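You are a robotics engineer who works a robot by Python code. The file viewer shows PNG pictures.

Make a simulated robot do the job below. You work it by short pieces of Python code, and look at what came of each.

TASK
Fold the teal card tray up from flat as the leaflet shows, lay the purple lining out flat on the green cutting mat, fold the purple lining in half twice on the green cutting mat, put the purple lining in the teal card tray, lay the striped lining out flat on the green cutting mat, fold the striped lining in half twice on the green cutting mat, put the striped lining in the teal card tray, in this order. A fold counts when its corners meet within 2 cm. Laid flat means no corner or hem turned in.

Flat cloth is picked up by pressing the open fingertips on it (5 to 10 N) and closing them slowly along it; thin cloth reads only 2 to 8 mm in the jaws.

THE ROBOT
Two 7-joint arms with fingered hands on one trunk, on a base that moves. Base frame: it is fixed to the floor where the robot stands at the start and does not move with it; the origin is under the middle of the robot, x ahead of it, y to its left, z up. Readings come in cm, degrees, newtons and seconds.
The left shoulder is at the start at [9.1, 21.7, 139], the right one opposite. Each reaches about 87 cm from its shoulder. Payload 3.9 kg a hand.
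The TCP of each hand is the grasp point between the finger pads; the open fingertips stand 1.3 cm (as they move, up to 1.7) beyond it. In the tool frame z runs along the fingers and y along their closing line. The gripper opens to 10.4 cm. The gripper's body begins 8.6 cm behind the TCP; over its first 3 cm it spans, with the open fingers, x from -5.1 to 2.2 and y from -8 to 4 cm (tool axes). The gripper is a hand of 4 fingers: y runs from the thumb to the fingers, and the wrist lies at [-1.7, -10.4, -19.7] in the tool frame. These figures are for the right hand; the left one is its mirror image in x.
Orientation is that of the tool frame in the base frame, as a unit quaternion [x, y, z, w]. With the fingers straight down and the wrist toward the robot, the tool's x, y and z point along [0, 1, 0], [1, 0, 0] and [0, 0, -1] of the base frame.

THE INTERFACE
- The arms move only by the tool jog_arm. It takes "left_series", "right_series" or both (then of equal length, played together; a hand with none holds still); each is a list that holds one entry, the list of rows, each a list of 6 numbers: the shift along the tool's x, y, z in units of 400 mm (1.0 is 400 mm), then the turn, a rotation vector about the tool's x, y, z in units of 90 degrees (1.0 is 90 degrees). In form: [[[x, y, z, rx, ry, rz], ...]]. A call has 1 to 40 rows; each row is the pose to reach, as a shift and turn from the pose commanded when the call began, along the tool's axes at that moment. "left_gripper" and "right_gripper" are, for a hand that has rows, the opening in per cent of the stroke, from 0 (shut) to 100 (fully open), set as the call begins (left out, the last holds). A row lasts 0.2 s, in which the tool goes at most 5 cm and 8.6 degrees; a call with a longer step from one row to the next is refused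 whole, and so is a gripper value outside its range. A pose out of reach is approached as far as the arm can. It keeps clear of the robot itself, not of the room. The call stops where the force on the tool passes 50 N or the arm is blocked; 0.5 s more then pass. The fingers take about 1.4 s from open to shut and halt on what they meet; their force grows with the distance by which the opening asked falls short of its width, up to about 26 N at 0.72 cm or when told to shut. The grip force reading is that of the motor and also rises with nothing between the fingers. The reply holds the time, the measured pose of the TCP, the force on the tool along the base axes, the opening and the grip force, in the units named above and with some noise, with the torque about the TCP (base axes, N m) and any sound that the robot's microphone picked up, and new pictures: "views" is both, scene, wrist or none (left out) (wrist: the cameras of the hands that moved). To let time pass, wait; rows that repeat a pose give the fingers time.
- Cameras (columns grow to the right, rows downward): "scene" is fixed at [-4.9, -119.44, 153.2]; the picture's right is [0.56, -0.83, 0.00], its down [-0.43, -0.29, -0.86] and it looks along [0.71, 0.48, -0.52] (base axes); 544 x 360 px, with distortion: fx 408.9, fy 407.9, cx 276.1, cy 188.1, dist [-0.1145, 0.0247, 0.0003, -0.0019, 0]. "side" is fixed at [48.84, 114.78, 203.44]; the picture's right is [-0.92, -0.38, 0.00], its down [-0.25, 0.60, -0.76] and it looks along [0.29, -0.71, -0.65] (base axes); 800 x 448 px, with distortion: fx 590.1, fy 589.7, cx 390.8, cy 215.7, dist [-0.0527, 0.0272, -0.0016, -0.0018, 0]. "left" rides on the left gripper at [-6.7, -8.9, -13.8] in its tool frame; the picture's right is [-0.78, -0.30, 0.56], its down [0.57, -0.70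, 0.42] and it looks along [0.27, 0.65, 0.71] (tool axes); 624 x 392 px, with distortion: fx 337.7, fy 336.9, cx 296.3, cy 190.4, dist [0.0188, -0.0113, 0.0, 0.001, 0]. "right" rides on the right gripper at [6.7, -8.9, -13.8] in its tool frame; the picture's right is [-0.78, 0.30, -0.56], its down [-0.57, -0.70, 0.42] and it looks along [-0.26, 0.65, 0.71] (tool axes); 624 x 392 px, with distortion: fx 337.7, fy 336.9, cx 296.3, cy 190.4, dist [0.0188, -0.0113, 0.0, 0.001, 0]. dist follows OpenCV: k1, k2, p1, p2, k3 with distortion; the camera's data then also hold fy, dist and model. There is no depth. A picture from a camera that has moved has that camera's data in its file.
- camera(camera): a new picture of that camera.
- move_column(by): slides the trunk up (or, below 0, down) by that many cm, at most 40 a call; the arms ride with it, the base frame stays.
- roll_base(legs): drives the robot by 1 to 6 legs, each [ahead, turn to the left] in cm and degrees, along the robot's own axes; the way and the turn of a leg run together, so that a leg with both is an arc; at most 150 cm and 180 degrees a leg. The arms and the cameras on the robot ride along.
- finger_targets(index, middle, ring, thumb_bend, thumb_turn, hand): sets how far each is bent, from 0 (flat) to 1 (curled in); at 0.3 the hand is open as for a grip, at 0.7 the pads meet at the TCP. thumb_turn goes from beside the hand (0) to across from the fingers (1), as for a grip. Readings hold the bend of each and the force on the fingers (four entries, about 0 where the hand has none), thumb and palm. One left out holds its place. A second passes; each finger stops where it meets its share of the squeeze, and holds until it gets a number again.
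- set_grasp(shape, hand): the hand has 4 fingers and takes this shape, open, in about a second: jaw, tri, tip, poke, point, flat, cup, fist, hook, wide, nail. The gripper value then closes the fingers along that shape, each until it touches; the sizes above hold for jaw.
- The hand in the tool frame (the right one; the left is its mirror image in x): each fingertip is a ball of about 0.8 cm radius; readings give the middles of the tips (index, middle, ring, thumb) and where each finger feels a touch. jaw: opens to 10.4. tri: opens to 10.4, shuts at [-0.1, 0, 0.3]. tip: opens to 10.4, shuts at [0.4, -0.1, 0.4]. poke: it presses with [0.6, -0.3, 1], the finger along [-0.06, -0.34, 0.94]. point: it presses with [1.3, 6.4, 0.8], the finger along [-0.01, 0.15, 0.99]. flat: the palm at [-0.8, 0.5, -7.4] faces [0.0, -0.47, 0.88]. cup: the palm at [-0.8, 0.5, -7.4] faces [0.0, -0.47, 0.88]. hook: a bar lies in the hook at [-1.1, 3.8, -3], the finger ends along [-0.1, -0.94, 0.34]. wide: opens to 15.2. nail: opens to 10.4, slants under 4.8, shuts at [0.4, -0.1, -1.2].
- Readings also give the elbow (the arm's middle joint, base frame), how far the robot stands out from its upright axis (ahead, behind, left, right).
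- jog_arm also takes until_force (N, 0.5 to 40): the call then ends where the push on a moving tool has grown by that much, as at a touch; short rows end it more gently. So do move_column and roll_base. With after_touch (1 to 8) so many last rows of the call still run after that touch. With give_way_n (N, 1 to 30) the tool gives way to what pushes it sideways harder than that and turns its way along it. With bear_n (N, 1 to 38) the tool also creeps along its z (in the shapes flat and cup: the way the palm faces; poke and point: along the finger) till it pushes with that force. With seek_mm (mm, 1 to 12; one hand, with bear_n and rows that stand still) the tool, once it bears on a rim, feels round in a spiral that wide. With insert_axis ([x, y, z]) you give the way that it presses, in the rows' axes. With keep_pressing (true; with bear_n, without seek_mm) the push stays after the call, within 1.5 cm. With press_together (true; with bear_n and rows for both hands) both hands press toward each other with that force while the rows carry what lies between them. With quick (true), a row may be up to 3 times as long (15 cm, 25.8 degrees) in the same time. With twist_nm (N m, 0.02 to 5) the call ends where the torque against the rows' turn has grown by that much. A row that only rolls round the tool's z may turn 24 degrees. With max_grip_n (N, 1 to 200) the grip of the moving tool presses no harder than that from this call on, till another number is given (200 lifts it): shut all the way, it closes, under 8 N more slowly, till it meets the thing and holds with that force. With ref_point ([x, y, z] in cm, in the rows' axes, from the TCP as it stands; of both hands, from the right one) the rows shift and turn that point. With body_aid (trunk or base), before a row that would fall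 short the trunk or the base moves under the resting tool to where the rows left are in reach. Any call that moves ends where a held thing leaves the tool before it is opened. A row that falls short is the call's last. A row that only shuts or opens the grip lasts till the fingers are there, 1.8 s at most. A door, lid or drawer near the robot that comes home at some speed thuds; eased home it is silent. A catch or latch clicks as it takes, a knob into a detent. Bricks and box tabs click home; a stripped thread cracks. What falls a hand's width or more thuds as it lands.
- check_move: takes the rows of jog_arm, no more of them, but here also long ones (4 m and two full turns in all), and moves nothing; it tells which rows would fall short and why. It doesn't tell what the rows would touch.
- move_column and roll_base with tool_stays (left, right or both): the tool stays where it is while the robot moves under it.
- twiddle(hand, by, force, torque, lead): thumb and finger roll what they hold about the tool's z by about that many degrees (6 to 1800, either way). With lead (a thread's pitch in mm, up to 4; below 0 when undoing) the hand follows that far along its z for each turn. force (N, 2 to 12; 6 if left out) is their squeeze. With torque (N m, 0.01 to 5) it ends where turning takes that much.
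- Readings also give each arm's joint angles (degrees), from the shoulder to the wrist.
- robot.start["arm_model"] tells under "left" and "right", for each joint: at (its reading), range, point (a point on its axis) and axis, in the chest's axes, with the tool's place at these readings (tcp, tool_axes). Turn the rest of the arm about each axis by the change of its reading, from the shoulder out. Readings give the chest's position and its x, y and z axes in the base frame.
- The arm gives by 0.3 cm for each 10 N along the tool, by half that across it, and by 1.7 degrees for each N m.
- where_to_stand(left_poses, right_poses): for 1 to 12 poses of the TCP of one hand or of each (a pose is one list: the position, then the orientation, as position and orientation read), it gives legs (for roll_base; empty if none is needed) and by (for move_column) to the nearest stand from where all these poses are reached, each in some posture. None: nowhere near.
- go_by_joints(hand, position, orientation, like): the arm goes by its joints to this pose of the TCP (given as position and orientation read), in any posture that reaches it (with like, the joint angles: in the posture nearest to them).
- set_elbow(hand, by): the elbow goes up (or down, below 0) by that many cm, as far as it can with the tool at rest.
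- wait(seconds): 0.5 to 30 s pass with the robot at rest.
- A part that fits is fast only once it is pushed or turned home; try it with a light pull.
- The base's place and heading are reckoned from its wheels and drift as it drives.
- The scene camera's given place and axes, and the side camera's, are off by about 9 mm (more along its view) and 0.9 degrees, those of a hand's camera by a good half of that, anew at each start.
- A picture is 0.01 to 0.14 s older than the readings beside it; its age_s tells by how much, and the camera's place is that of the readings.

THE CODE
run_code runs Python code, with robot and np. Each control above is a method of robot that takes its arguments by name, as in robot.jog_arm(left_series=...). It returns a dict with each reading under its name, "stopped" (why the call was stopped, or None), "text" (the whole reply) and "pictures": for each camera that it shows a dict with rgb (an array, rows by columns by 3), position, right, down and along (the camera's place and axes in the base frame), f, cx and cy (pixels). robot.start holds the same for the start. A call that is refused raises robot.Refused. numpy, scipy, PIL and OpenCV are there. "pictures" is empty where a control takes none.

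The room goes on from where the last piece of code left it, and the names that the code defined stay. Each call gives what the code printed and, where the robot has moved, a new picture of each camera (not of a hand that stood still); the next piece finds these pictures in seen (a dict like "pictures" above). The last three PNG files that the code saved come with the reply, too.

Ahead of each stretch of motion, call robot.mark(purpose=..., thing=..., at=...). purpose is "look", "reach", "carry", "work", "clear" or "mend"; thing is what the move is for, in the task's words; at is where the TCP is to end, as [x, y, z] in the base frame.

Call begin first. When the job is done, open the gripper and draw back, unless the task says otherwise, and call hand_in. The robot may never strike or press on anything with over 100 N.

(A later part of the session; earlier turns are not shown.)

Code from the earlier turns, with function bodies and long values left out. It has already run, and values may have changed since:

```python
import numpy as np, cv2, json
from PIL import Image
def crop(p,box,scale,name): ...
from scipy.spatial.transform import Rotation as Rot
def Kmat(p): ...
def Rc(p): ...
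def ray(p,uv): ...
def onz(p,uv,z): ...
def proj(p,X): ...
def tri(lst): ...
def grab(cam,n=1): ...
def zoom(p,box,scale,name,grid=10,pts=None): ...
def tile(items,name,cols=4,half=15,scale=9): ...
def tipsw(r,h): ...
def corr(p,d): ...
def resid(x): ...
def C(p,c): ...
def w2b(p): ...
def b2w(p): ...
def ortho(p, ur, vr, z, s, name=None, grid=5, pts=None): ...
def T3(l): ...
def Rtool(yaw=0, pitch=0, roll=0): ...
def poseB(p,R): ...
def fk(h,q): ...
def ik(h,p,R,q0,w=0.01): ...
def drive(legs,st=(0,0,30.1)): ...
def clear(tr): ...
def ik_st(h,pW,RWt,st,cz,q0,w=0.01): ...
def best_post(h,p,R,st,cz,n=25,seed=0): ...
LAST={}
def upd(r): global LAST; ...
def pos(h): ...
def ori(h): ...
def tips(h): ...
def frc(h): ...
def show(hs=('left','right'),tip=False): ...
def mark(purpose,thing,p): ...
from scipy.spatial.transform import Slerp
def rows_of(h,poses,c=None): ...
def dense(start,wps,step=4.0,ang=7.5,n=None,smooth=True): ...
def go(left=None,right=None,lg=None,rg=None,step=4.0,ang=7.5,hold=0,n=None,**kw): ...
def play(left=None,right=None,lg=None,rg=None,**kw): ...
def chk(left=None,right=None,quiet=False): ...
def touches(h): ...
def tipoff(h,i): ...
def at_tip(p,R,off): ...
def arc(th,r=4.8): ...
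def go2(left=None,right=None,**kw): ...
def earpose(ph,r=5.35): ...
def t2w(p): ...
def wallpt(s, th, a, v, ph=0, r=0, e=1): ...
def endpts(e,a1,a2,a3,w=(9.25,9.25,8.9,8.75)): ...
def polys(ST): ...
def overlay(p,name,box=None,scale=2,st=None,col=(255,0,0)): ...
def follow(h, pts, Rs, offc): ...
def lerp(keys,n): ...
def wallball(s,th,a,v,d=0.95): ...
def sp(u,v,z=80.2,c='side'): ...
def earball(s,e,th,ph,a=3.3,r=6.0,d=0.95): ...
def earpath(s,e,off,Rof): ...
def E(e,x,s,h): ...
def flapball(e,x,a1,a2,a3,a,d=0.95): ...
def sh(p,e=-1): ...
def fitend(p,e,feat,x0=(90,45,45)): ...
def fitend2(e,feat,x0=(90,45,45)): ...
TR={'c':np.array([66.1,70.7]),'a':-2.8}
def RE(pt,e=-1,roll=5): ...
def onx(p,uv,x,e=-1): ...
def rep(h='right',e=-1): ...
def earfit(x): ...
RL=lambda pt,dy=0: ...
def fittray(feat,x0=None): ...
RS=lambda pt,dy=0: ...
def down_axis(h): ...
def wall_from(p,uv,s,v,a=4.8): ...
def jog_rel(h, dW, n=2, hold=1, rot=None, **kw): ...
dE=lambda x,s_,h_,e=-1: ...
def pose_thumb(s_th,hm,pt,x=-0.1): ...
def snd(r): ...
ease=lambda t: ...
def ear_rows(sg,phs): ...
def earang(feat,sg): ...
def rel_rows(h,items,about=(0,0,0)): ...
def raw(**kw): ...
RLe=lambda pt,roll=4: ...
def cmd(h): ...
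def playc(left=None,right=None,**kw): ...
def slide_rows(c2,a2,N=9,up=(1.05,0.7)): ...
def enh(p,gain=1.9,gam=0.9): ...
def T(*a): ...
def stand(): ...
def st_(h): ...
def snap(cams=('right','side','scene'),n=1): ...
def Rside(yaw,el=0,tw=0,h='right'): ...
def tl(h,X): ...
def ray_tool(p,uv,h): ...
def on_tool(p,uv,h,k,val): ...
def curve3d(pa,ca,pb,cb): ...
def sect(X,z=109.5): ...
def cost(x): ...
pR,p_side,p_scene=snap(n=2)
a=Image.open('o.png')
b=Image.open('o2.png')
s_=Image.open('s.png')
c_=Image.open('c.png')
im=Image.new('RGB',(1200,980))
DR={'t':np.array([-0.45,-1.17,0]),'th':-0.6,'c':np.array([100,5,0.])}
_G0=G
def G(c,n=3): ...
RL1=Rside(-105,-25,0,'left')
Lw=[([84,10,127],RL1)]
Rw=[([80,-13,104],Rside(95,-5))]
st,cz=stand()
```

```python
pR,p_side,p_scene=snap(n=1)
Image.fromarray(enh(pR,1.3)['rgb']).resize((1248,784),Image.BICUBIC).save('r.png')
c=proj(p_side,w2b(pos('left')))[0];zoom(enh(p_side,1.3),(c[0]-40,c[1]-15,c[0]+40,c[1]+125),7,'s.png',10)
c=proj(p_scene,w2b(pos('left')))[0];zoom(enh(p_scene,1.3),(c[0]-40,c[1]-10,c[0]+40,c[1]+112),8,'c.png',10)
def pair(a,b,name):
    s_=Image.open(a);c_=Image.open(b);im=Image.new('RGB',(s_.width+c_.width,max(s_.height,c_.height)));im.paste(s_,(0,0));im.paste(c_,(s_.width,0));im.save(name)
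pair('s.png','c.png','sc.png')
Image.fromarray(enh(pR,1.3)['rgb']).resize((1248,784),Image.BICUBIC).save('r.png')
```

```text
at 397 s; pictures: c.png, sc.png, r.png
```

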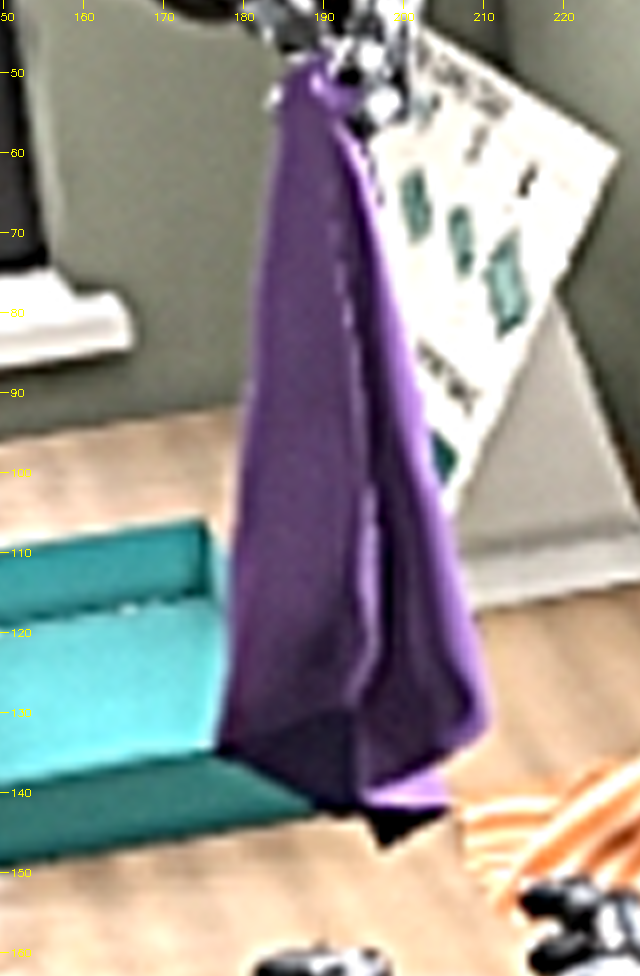

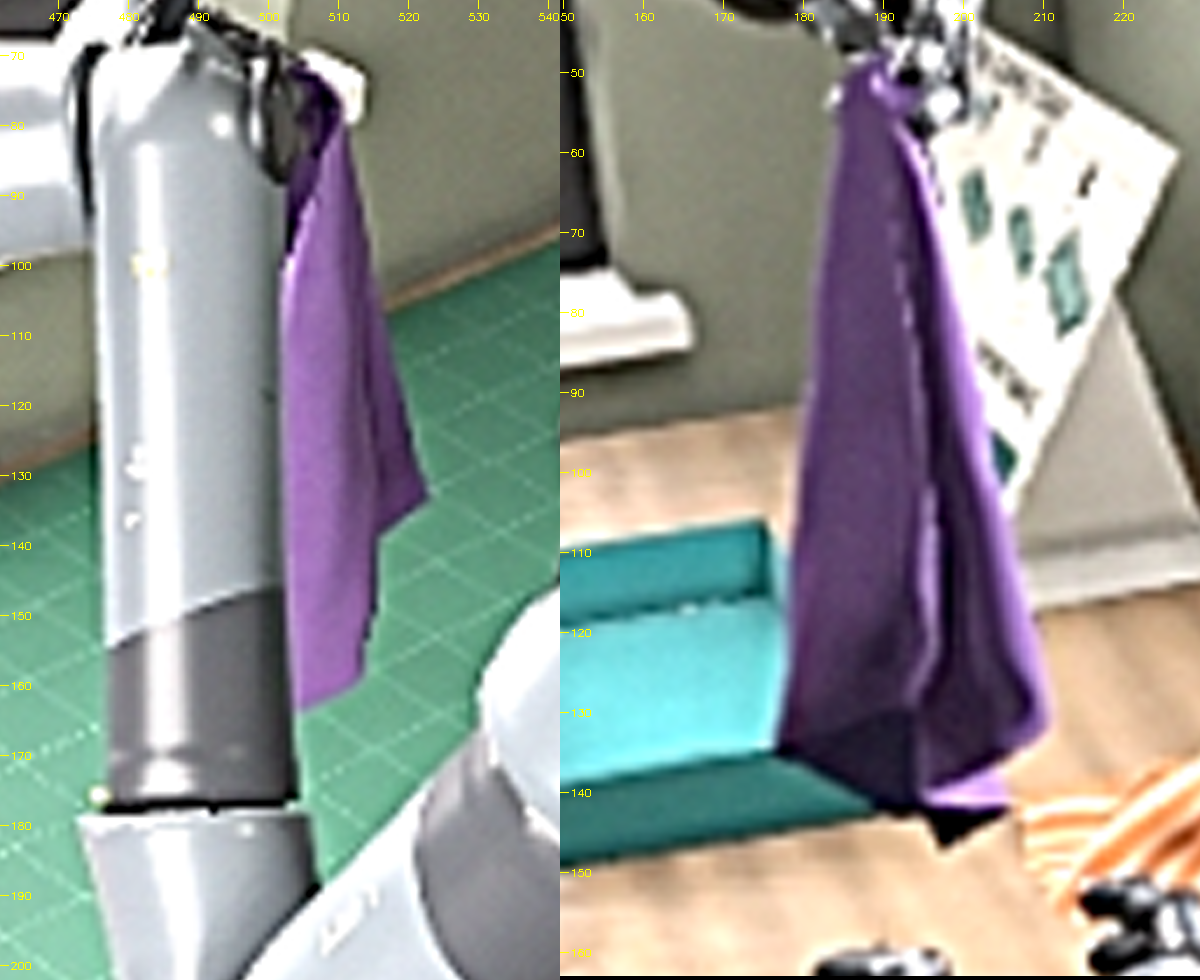

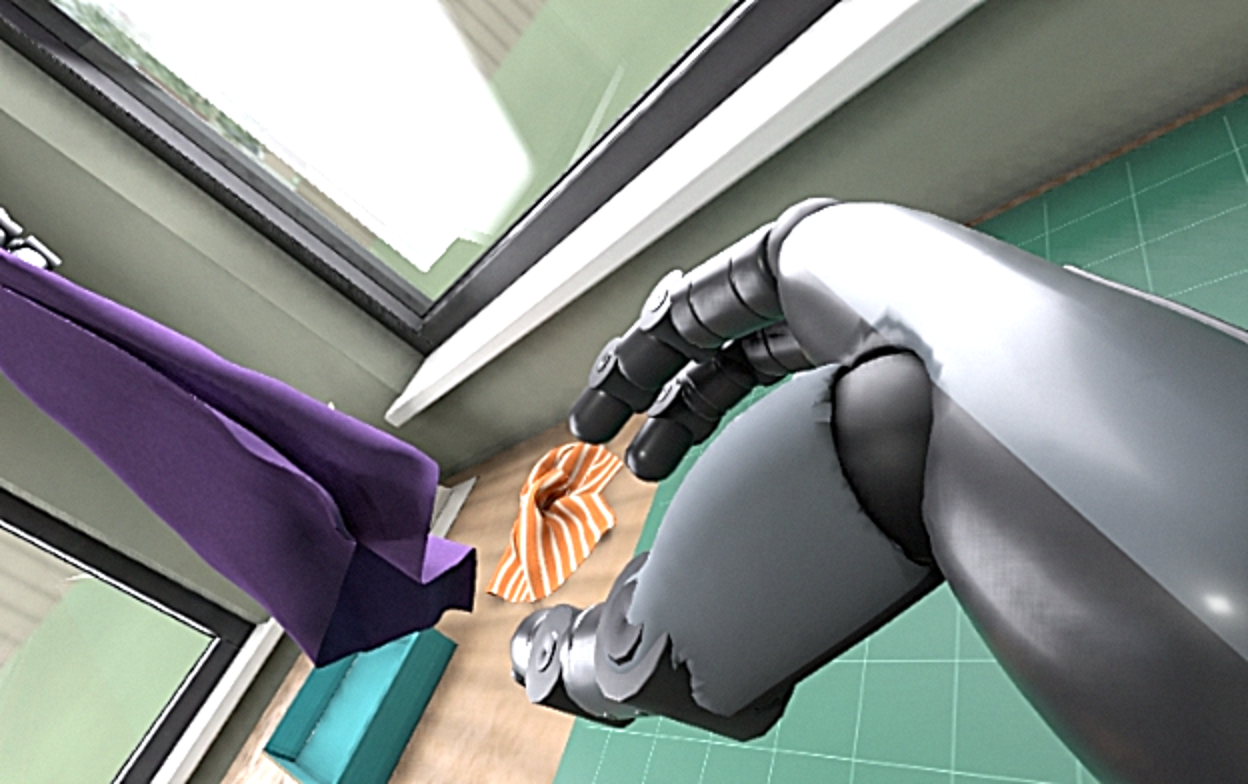

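```python
pR_a=pR
zoom(enh(pR,1.8),(110,180,250,345),7,'r.png',10)
print(T((pR,(178,271)),(p_side,(522.5,133)),(p_scene,(194,130))))
print(T((pR,(178,271)),(p_side,(522.5,133))),T((p_side,(522.5,133)),(p_scene,(194,130))))
print('E',T((pR,(219,234)),(p_scene,(210.5,131))))
print('N',T((pR,(158,333)),(p_scene,(177,134)),(p_side,(512.5,160))))
print('V',T((pR,(211,292)),(p_scene,(194,140))))
print('D',T((pR,(236,306)),(p_scene,(197.5,147))))
print(proj(p_scene,w2b(np.array(tips('right')))),proj(p_scene,w2b(pos('left'))),proj(p_side,w2b(pos('left'))))
```

```text
(array([ 80.5,   1. , 106.6]), array([[-2.6, -8.1],
       [ 0.5,  1.6],
       [-0.3,  0.6]]))
(array([ 80.5,   0.9, 106.5]), array([[-1.6, -7.2],
       [ 0.7,  1.8]])) (array([ 80.7,   1. , 106.9]), array([[ 0.3,  0.4],
       [ 0.3, -0.4]]))
E (array([ 86.6,   5.2, 103.6]), array([[ 0.1, -0. ],
       [-0. , -0. ]]))
N (array([ 76.8,   8.9, 102.9]), array([[ 1. , -2.9],
       [-1.2,  0.7],
       [-0.3, -0.5]]))
V (array([ 81.9,   7.6, 100.6]), array([[-0.3,  0.3],
       [ 0.1,  0. ]]))
D (array([85.5, 19.5, 92.4]), array([[ 0.4, -0.2],
       [-0.2, -0.1]]))
[[217.36870815 151.85397301]
 [217.95742519 159.19468971]
 [220.37245111 167.09200915]
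 [195.63296021 161.28934711]] [[189.54124422  50.89867518]] [[501.61931424  77.13011232]]
at 397 s; pictures: r.png
```

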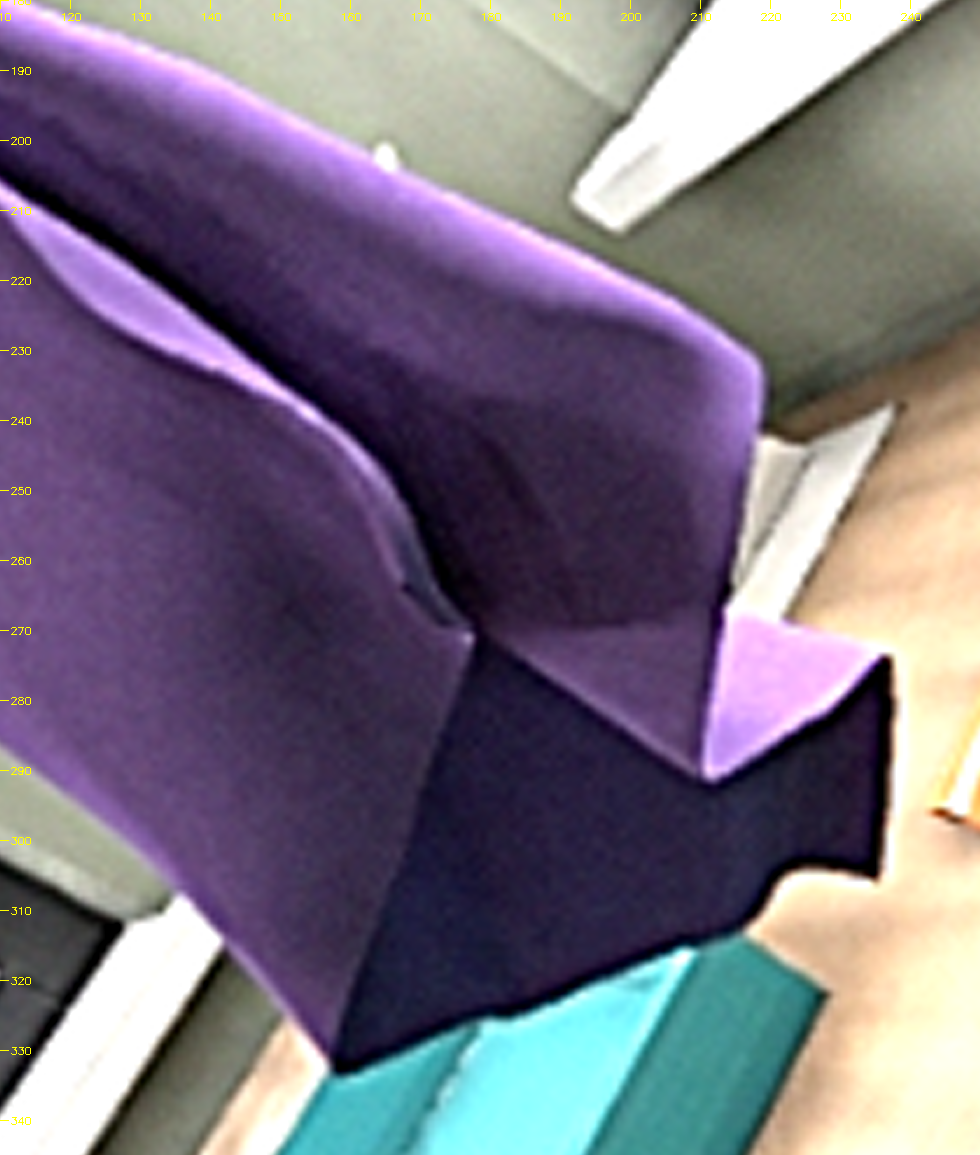

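```python
Cc=np.array([80.6,1.0,106.3]);RC=Rside(108,-5)
pre=Cc+RC.apply([1.7,-0.1,-4.5])
mark('reach','purple lining',Cc+RC.apply([1.7,-0.2,2.0]))
r=go2(right=[(pre,RC)],step=2,ang=4)
pR=G('right',1)
zoom(enh(pR,1.8),(170,150,400,392),4.5,'r.png',20,pts=proj(pR,w2b(Cc)))
```

```text
> stops so far: 1, the hardest at 61 N
at 399 s; pictures: scene, right, side, r.png
```

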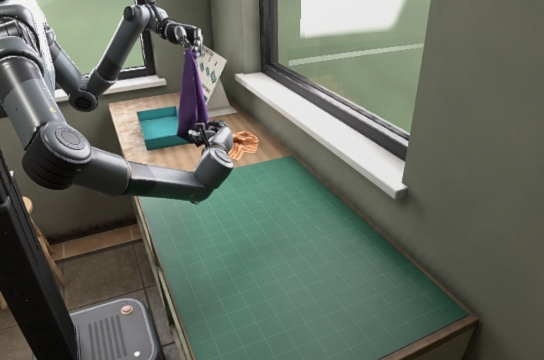

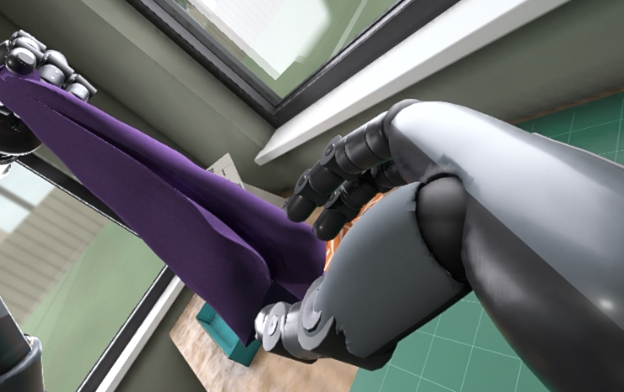

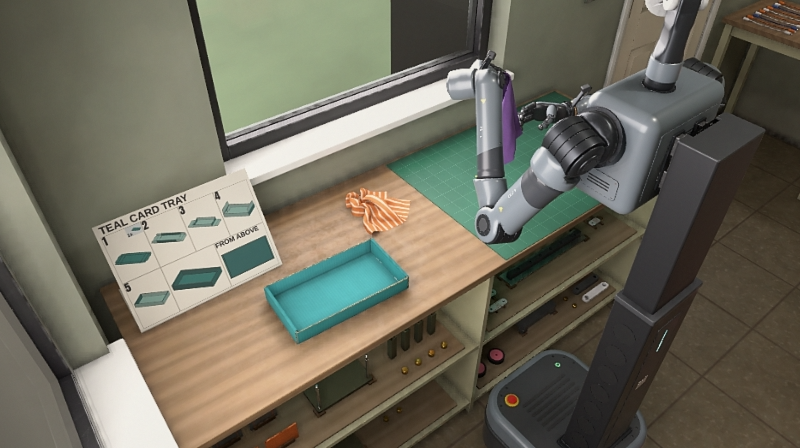

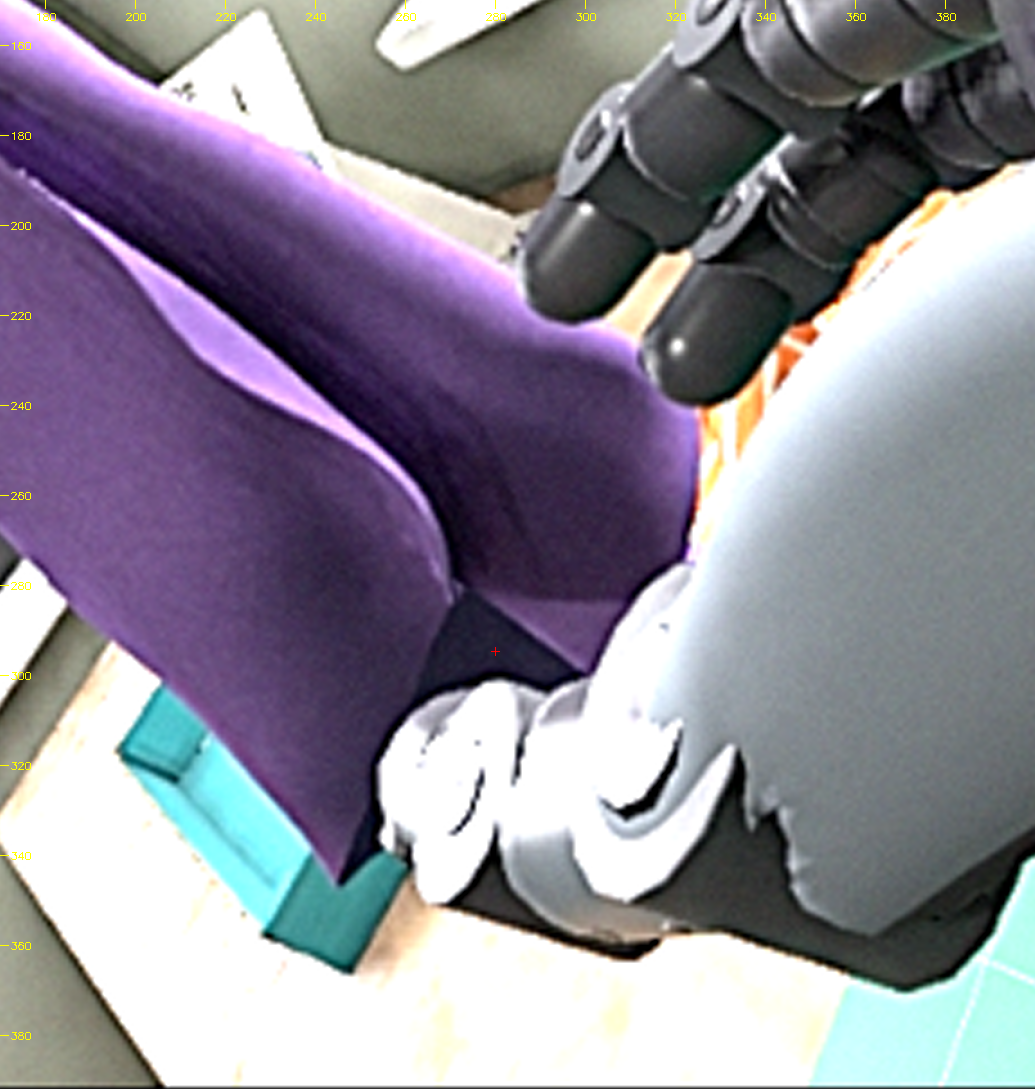

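```python
p_side=G('side',4);p_scene=G('scene',4);pR=G('right',4)
c=np.array([525,125]);zoom(enh(p_side,1.4),(c[0]-30,c[1]-35,c[0]+35,c[1]+45),12,'s.png',10,pts=proj(p_side,w2b(np.array(tips('right')))))
zoom(enh(pR,2.2),(200,210,320,350),7,'r.png',10)
pair('s.png','r.png','sc.png')
for a in [((pR_a,(177,271)),(pR,(272,282))),((pR_a,(177,271)),(pR,(272,282)),(p_side,(522.5,133))),((pR,(272,282)),(p_side,(522.5,133))),((pR_a,(158,333)),(pR,(245.5,346.5))),((pR_a,(165,250)),(pR,(263,258))),((pR_a,(141,233)),(pR,(236,243))),((pR_a,(219,234)),(pR,(325,240))),((pR_a,(211,292)),(pR,(303,300)))]:
    X,res=T(*a);print(X,res.ravel(),tl('right',X))
```

```text
[ 81.6   5.9 105. ] [ 1.7 -1.1 -2.   1.3] [-2.68  2.44  8.95]
[ 80.6   1.1 106.7] [-3.  -9.9  1.8  8.4 -0.   1.2] [-1.33 -0.01  4.58]
[ 80.9   1.  107.1] [ 0.2  1.9 -0.2 -0.3] [-0.94  0.24  4.36]
[ 76.7   9.6 102.6] [ 1.4 -0.8 -1.5  0.8] [-4.67 -1.07 14.17]
[ 82.4   4.6 107.2] [ 2.8 -1.8 -3.3  2.1] [-0.61  2.79  7.29]
[ 82.    3.3 109.9] [ 2.2 -1.1 -2.6  1.4] [2.   2.01 5.97]
[ 85.9   3.2 104.1] [ 1.6 -1.5 -2.   1.8] [-3.89  5.68  5.13]
[ 82.3   8.7 100.2] [ 0.9 -0.6 -1.   0.7] [-7.27  3.97 11.77]
at 399 s; pictures: s.png, r.png, sc.png
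```

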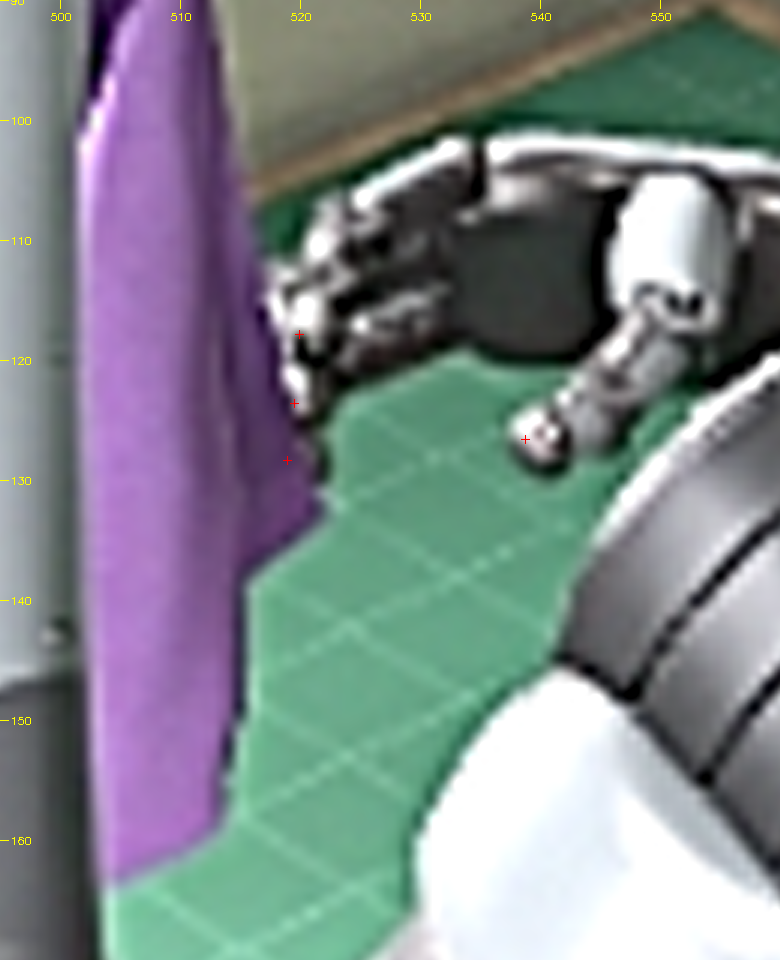

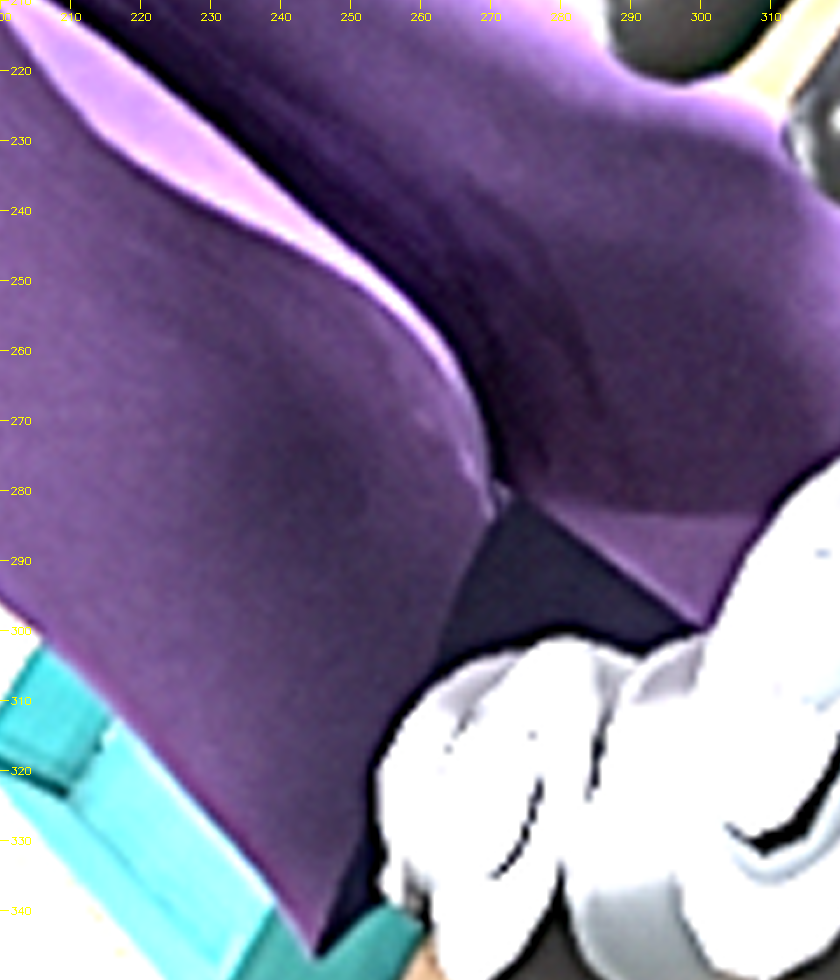

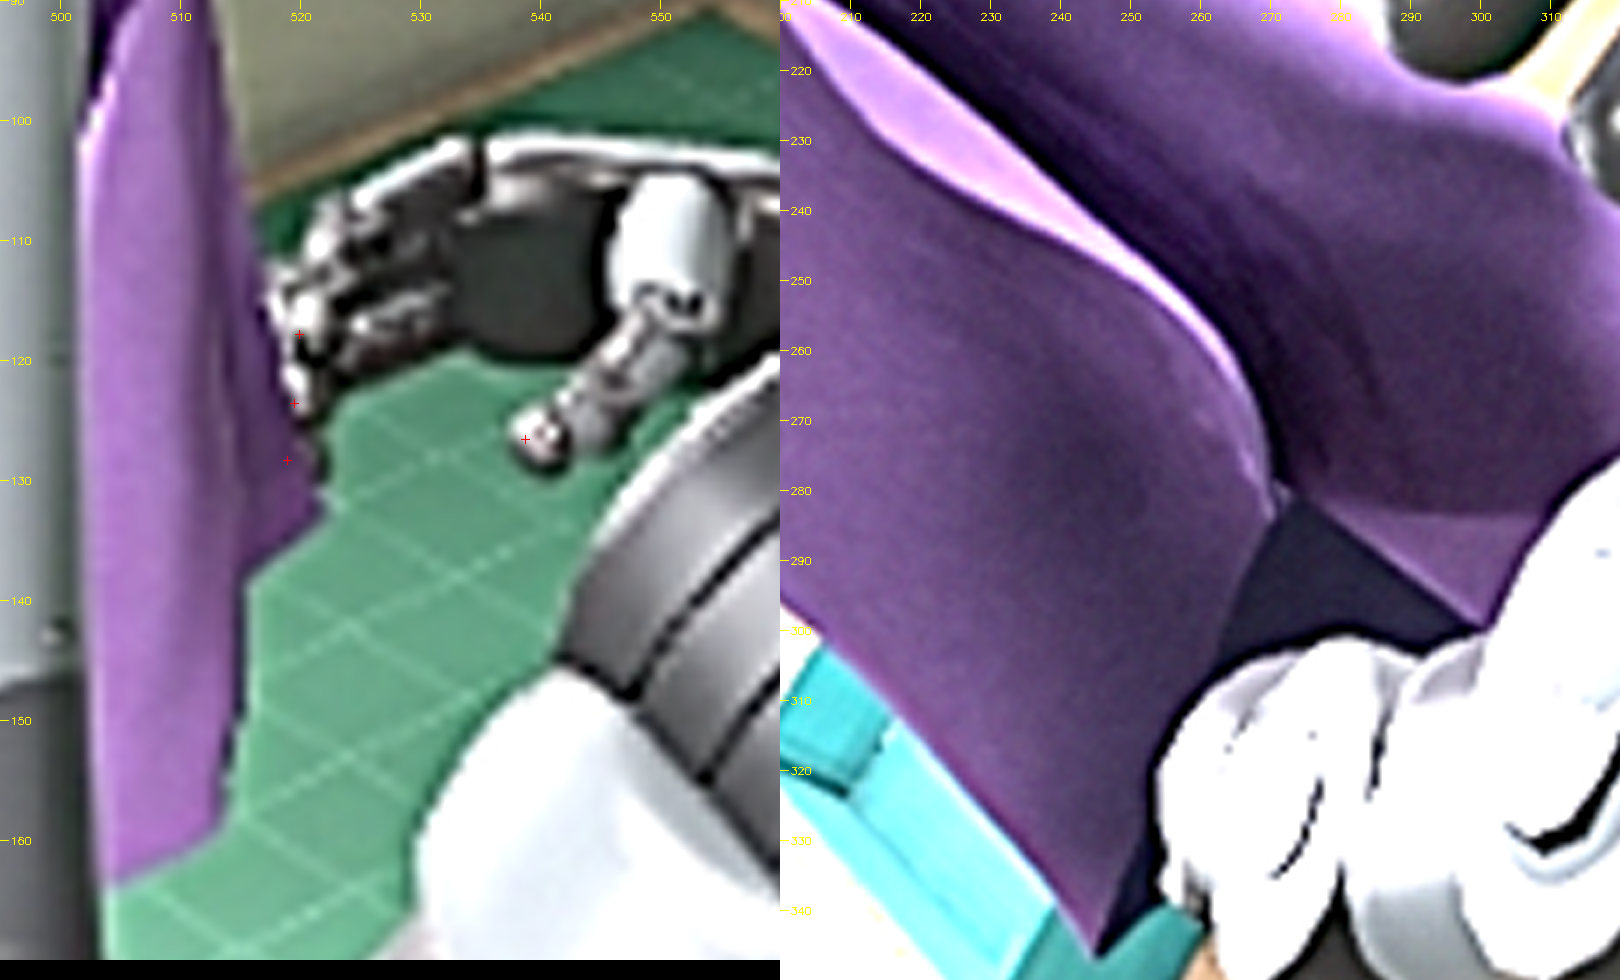

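```python
Cc,res=T((pR_a,(167,264)),(pR,(268,282)),(p_side,(523.3,133)));print(Cc,res.ravel())
RC=Rside(88,-5)
wps=[(Cc+RC.apply([1.6,0.1,-2.5]),RC),(Cc+RC.apply([1.6,0.2,2.1]),RC)]
mark('reach','purple lining',wps[-1][0])
r=go2(right=wps,rg=36,step=1.2,ang=5)
pR=G('right',1)
zoom(enh(pR,2.0),(190,150,400,370),5,'r.png',20,pts=proj(pR,w2b(Cc)))
p_side=G('side',2);zoom(enh(p_side,1.4),(490,90,555,170),10,'s.png',10)
```

```text
[ 80.5   1.2 107.2] [ 0.9 -4.5 -1.4  6.5 -0.3  0.1]
  > stops so far: 1, the hardest at 61 N
at 402 s; pictures: scene, right, side, r.png, s.png
```

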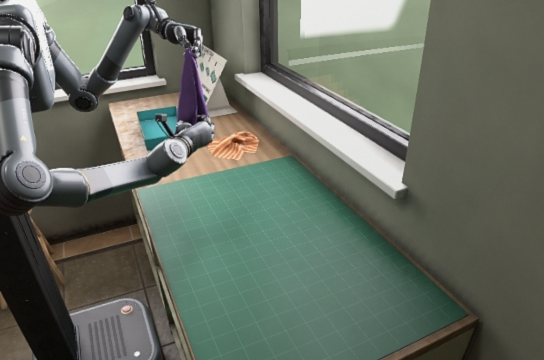

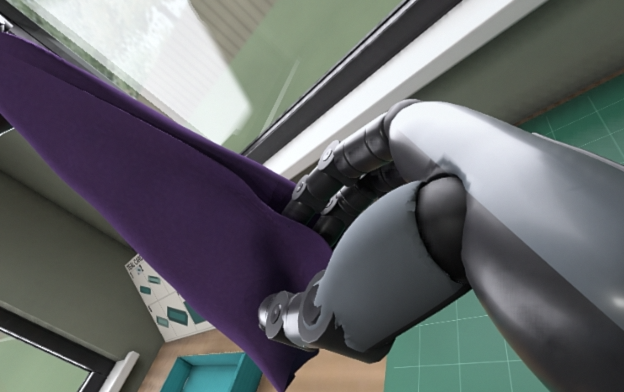

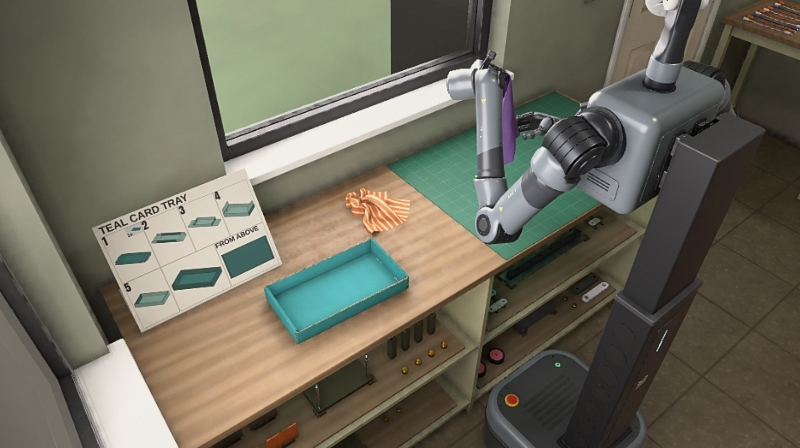

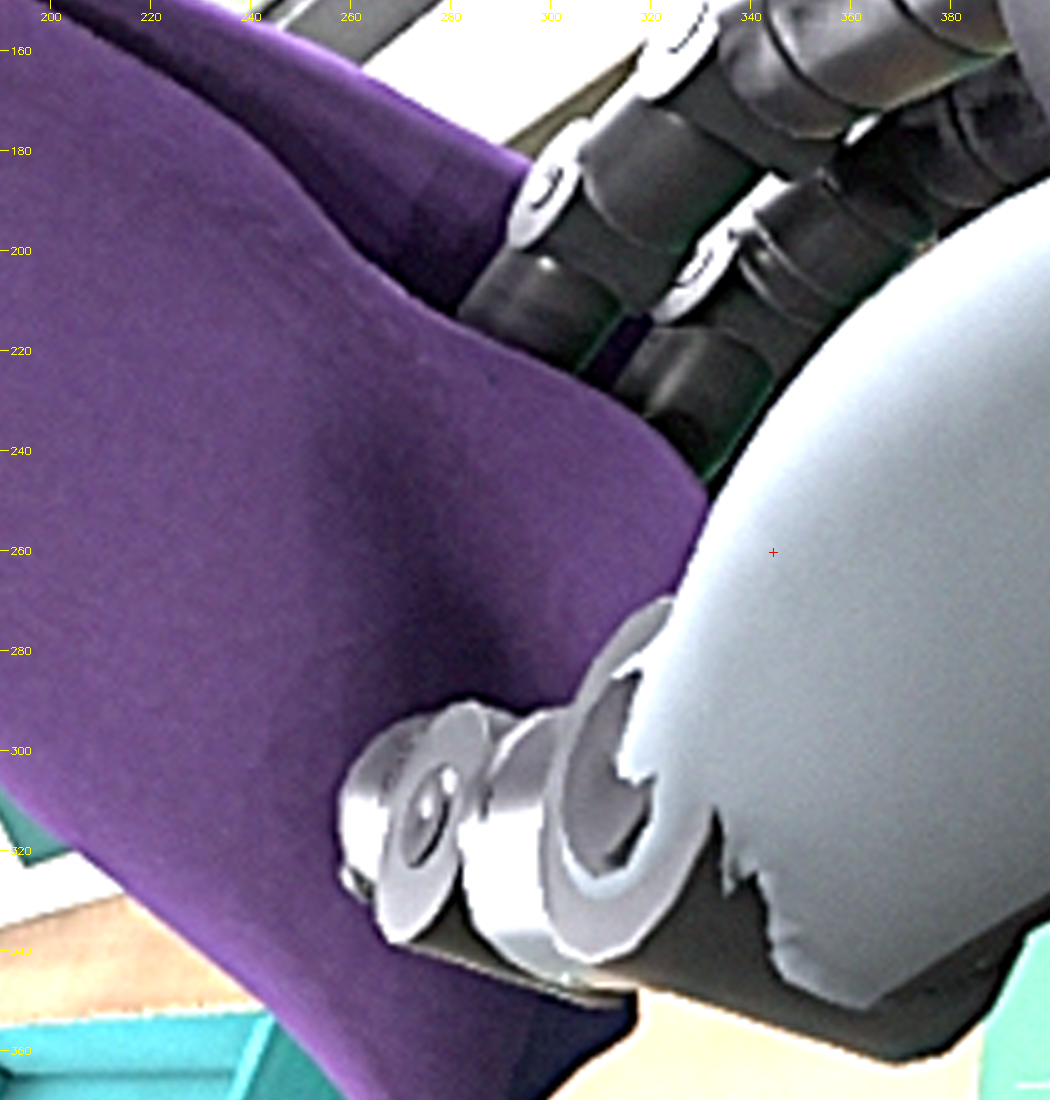

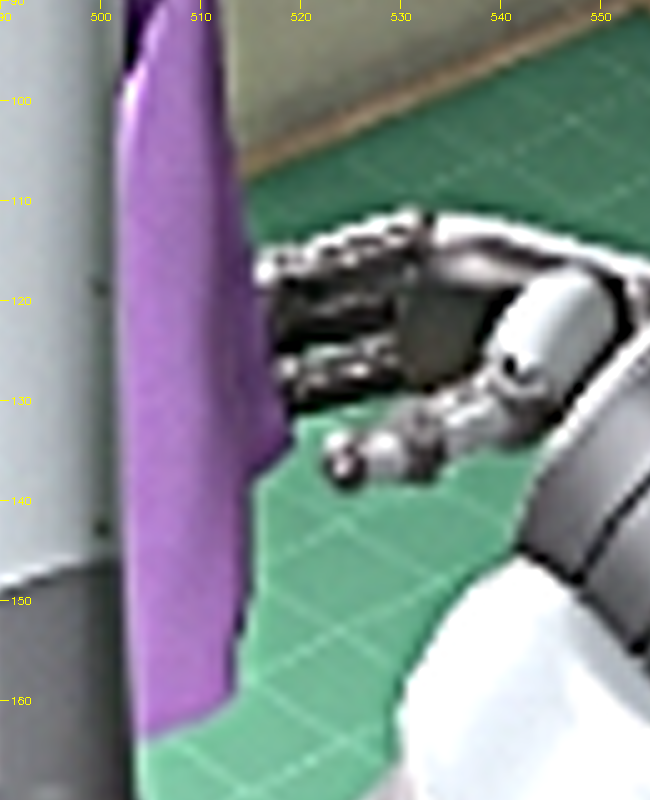

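```python
r=jog_rel('right',[0,0,0],n=1,hold=0,right_gripper=0.)
st_('right')
pR=G('right',1)
zoom(enh(pR,2.0),(190,150,400,370),5,'r.png',20)
```

```text
> stops so far: 1, the hardest at 61 N
right 403.1 None p [ 80.79   3.24 108.57] F [-0.8  0.4 -0.6] open 0.0 grip 13.0 ff [0.0, 0.1, 0.0, 0.0, 0.1, 0.0] bend [0.7, 0.7, 0.71, 0.7, 1.0]
at 404 s; pictures: scene, right, side, r.png
```

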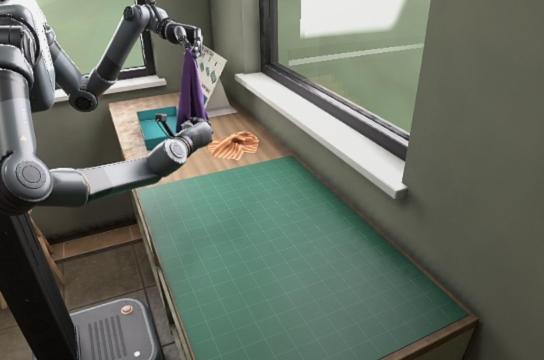

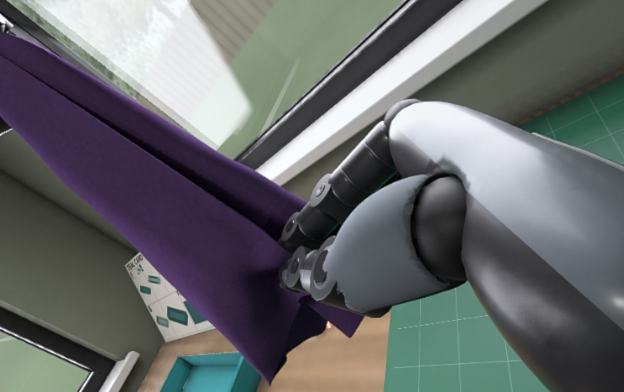

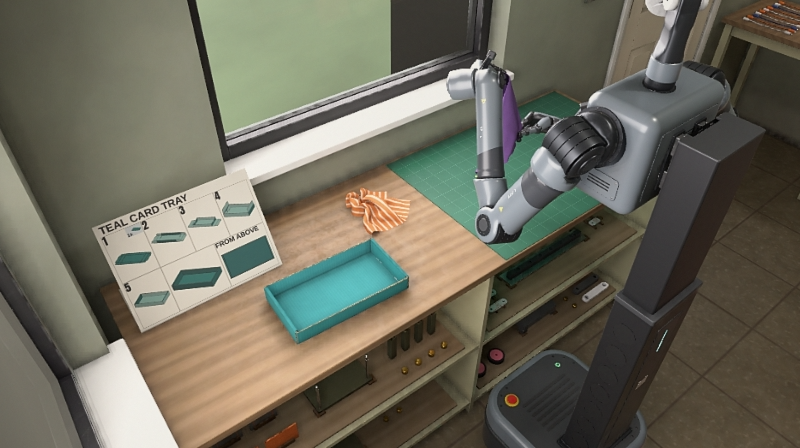

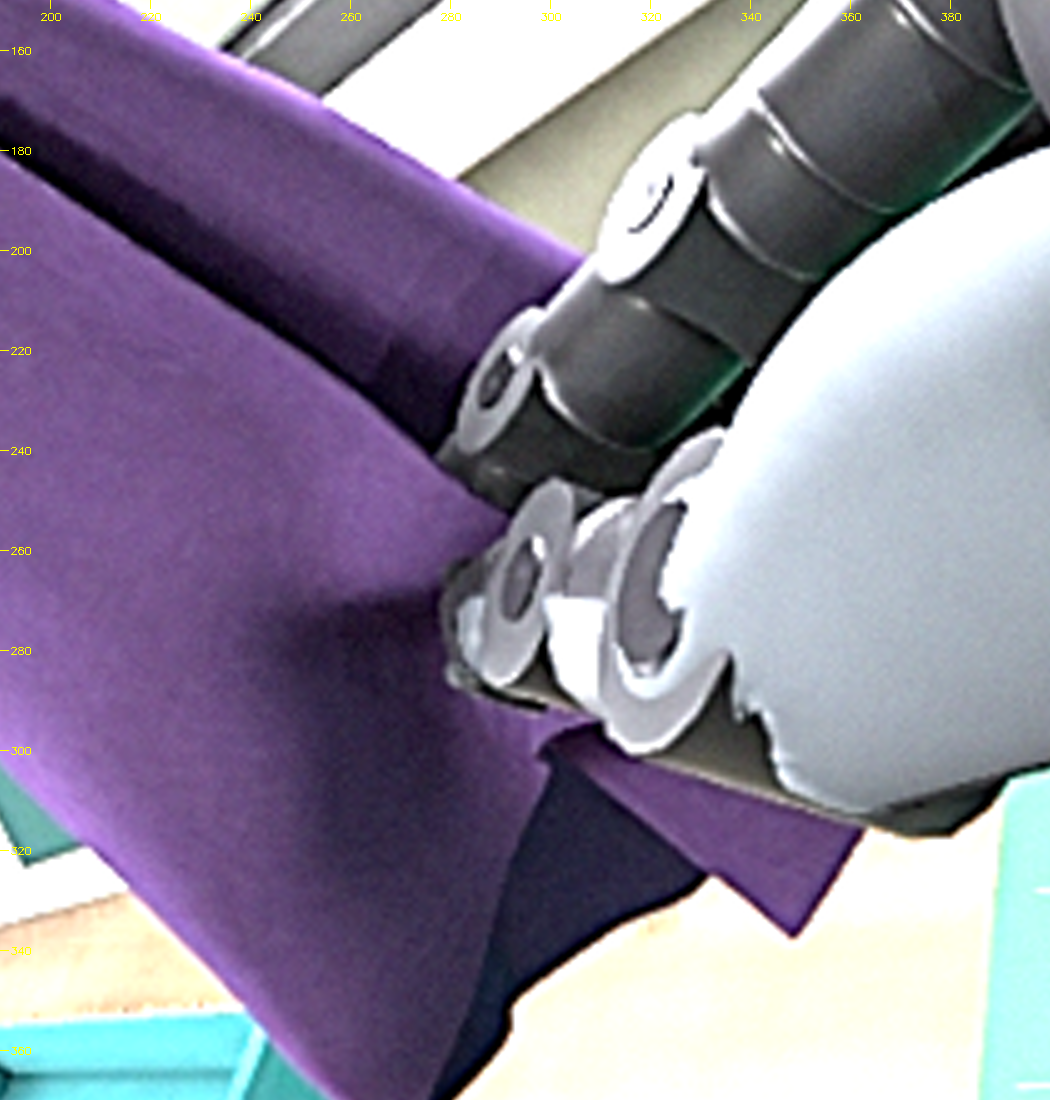

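```python
def spread(pL2,RL2,pR2,RR2,n):
    (pl,Rl),(pr,Rr)=cmd('left'),cmd('right')
    m0,m1=(pl+pr)/2,(np.array(pL2)+pR2)/2;d0,d1=pl-pr,np.array(pL2,float)-pR2
    l0,l1=np.linalg.norm(d0),np.linalg.norm(d1);ax=np.cross(d0,d1);ang=np.arctan2(np.linalg.norm(ax),d0@d1);ax=ax/(np.linalg.norm(ax)+1e-9)
    sL=Slerp([0,1],Rot.concatenate([Rl,RL2]));sR=Slerp([0,1],Rot.concatenate([Rr,RR2]));L=[];R=[]
    for k in range(1,n+1):
        s=0.35*ease(k/n)+0.65*k/n
        d=Rot.from_rotvec(ax*ang*s).apply(d0/l0)*(l0+(l1-l0)*s);m=m0+(m1-m0)*s
        L.append((m+d/2,sL(s)));R.append((m-d/2,sR(s)))
    return L,R
def chkrows(L=None,R=None):
    a={}
    if L:a['left_series']=[rows_of('left',L)]
    if R:a['right_series']=[rows_of('right',R)]
    t=robot.check_move(**a)['text'];ok='fall short' not in t
    if not ok: print(t)
    return ok
RLh=Rtool(-15,18,-15);RRh=Rtool(12,18,5)
L,R=spread([94,14.2,108],RLh,[94,-6.2,108],RRh,18)
print(np.linalg.norm(pos('left')-pos('right')),np.degrees((ori('right').inv()*RRh).magnitude()))
if chkrows(L,R):
    mark('carry','purple lining',[94,4,108])
    r=play(L,R)
    st_('left');st_('right');print(LAST['left_joint angles'],LAST['right_joint angles'])
```

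```text
19.81177427692937 80.31521607148044
  > stops so far: 1, the hardest at 61 N
left 408.9 None p [ 93.82  14.4  108.05] F [-0.6  0.2  0.8] open 0.0 grip 26.1 ff [0.0, 0.0, 0.0, 0.1, 0.1, 0.1] bend [0.65, 0.75, 0.73, 0.7, 1.0]
right 408.9 None p [ 93.97  -6.07 107.89] F [-0.6  0.4 -0.2] open 0.0 grip 26.2 ff [0.0, 0.0, 0.1, 0.0, 0.1, 0.0] bend [0.7, 0.7, 0.72, 0.7, 1.0]
[16.5, 21.2, -33.0, 111.4, 12.1, -56.3, 35.5] [58.2, 79.4, -89.3, 116.5, 0.8, -30.6, 99.6]
at 409 s; pictures: scene, right, left, side
```

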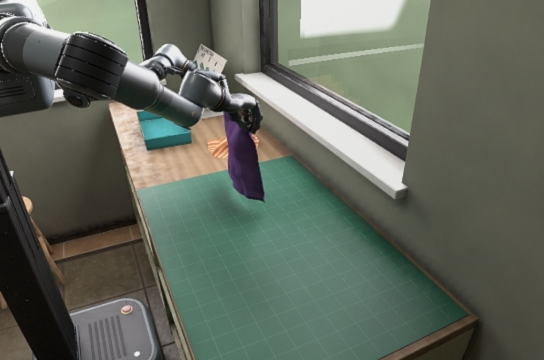

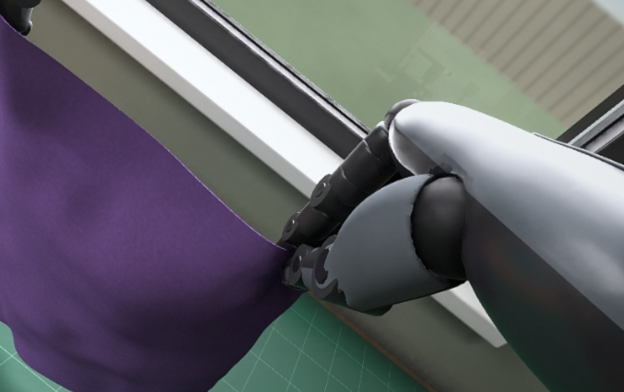

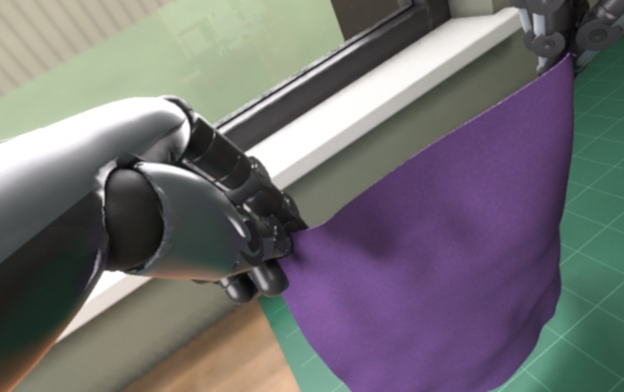

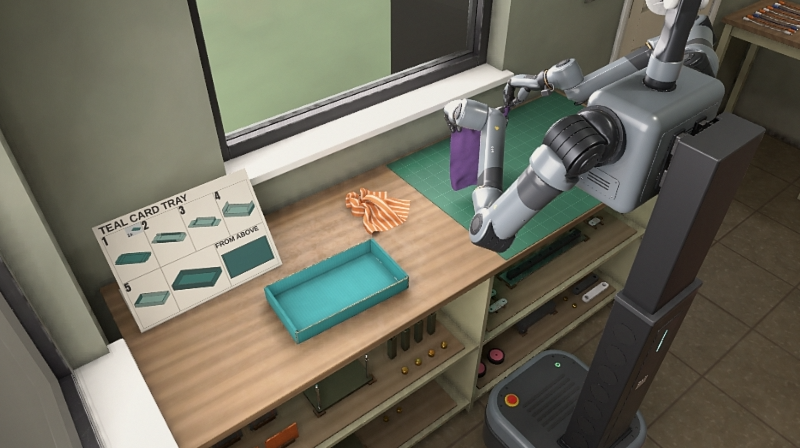

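```python
pL,pR,p_side,p_scene=snap(('left','right','side','scene'))
zoom(enh(p_side,1.3),(435,115,495,200),10,'s.png',10)
zoom(enh(p_scene,1.6),(215,105,280,215),8,'c.png',10)
pair('s.png','c.png','sc.png')
def lay_rows(u0,z0,u1,z1,vm,w,Ra,Rb,n=20,lead=3.0):
    # Ra,Rb: (left,right) orientations at start and end
    (pl,Rl),(pr,Rr)=cmd('left'),cmd('right')
    P=np.array([[ (pl[0]+pr[0])/2,(pl[2]+pr[2])/2],[u0,z0],[u1+lead,z1+0.4],[u1,z1]])
    s=np.r_[0,np.cumsum(np.linalg.norm(np.diff(P,axis=0),axis=1))];L=[];R=[]
    sL=Slerp([0,1],Rot.concatenate([Rl,Rb[0]]));sR=Slerp([0,1],Rot.concatenate([Rr,Rb[1]]))
    v0=(pl[1]+pr[1])/2;w0=pl[1]-pr[1]
    for k in range(1,n+1):
        f=0.4*ease(k/n)+0.6*k/n;u=np.interp(f*s[-1],s,P[:,0]);z=np.interp(f*s[-1],s,P[:,1]);g=min(1,f*4)
        v=v0+(vm-v0)*g;ww=w0+(w-w0)*g
        L.append((np.array([u,v+ww/2,z]),sL(f)));R.append((np.array([u,v-ww/2,z]),sR(f)))
    return L,R
Rb=(Rtool(-15,32,-5),Rtool(10,32,3))
L,R=lay_rows(95,104,70,82.6,4,20.6,None,Rb)
print(chkrows(L,R))
```

```text
True
at 410 s; pictures: scene, side, s.png, c.png, sc.png
```

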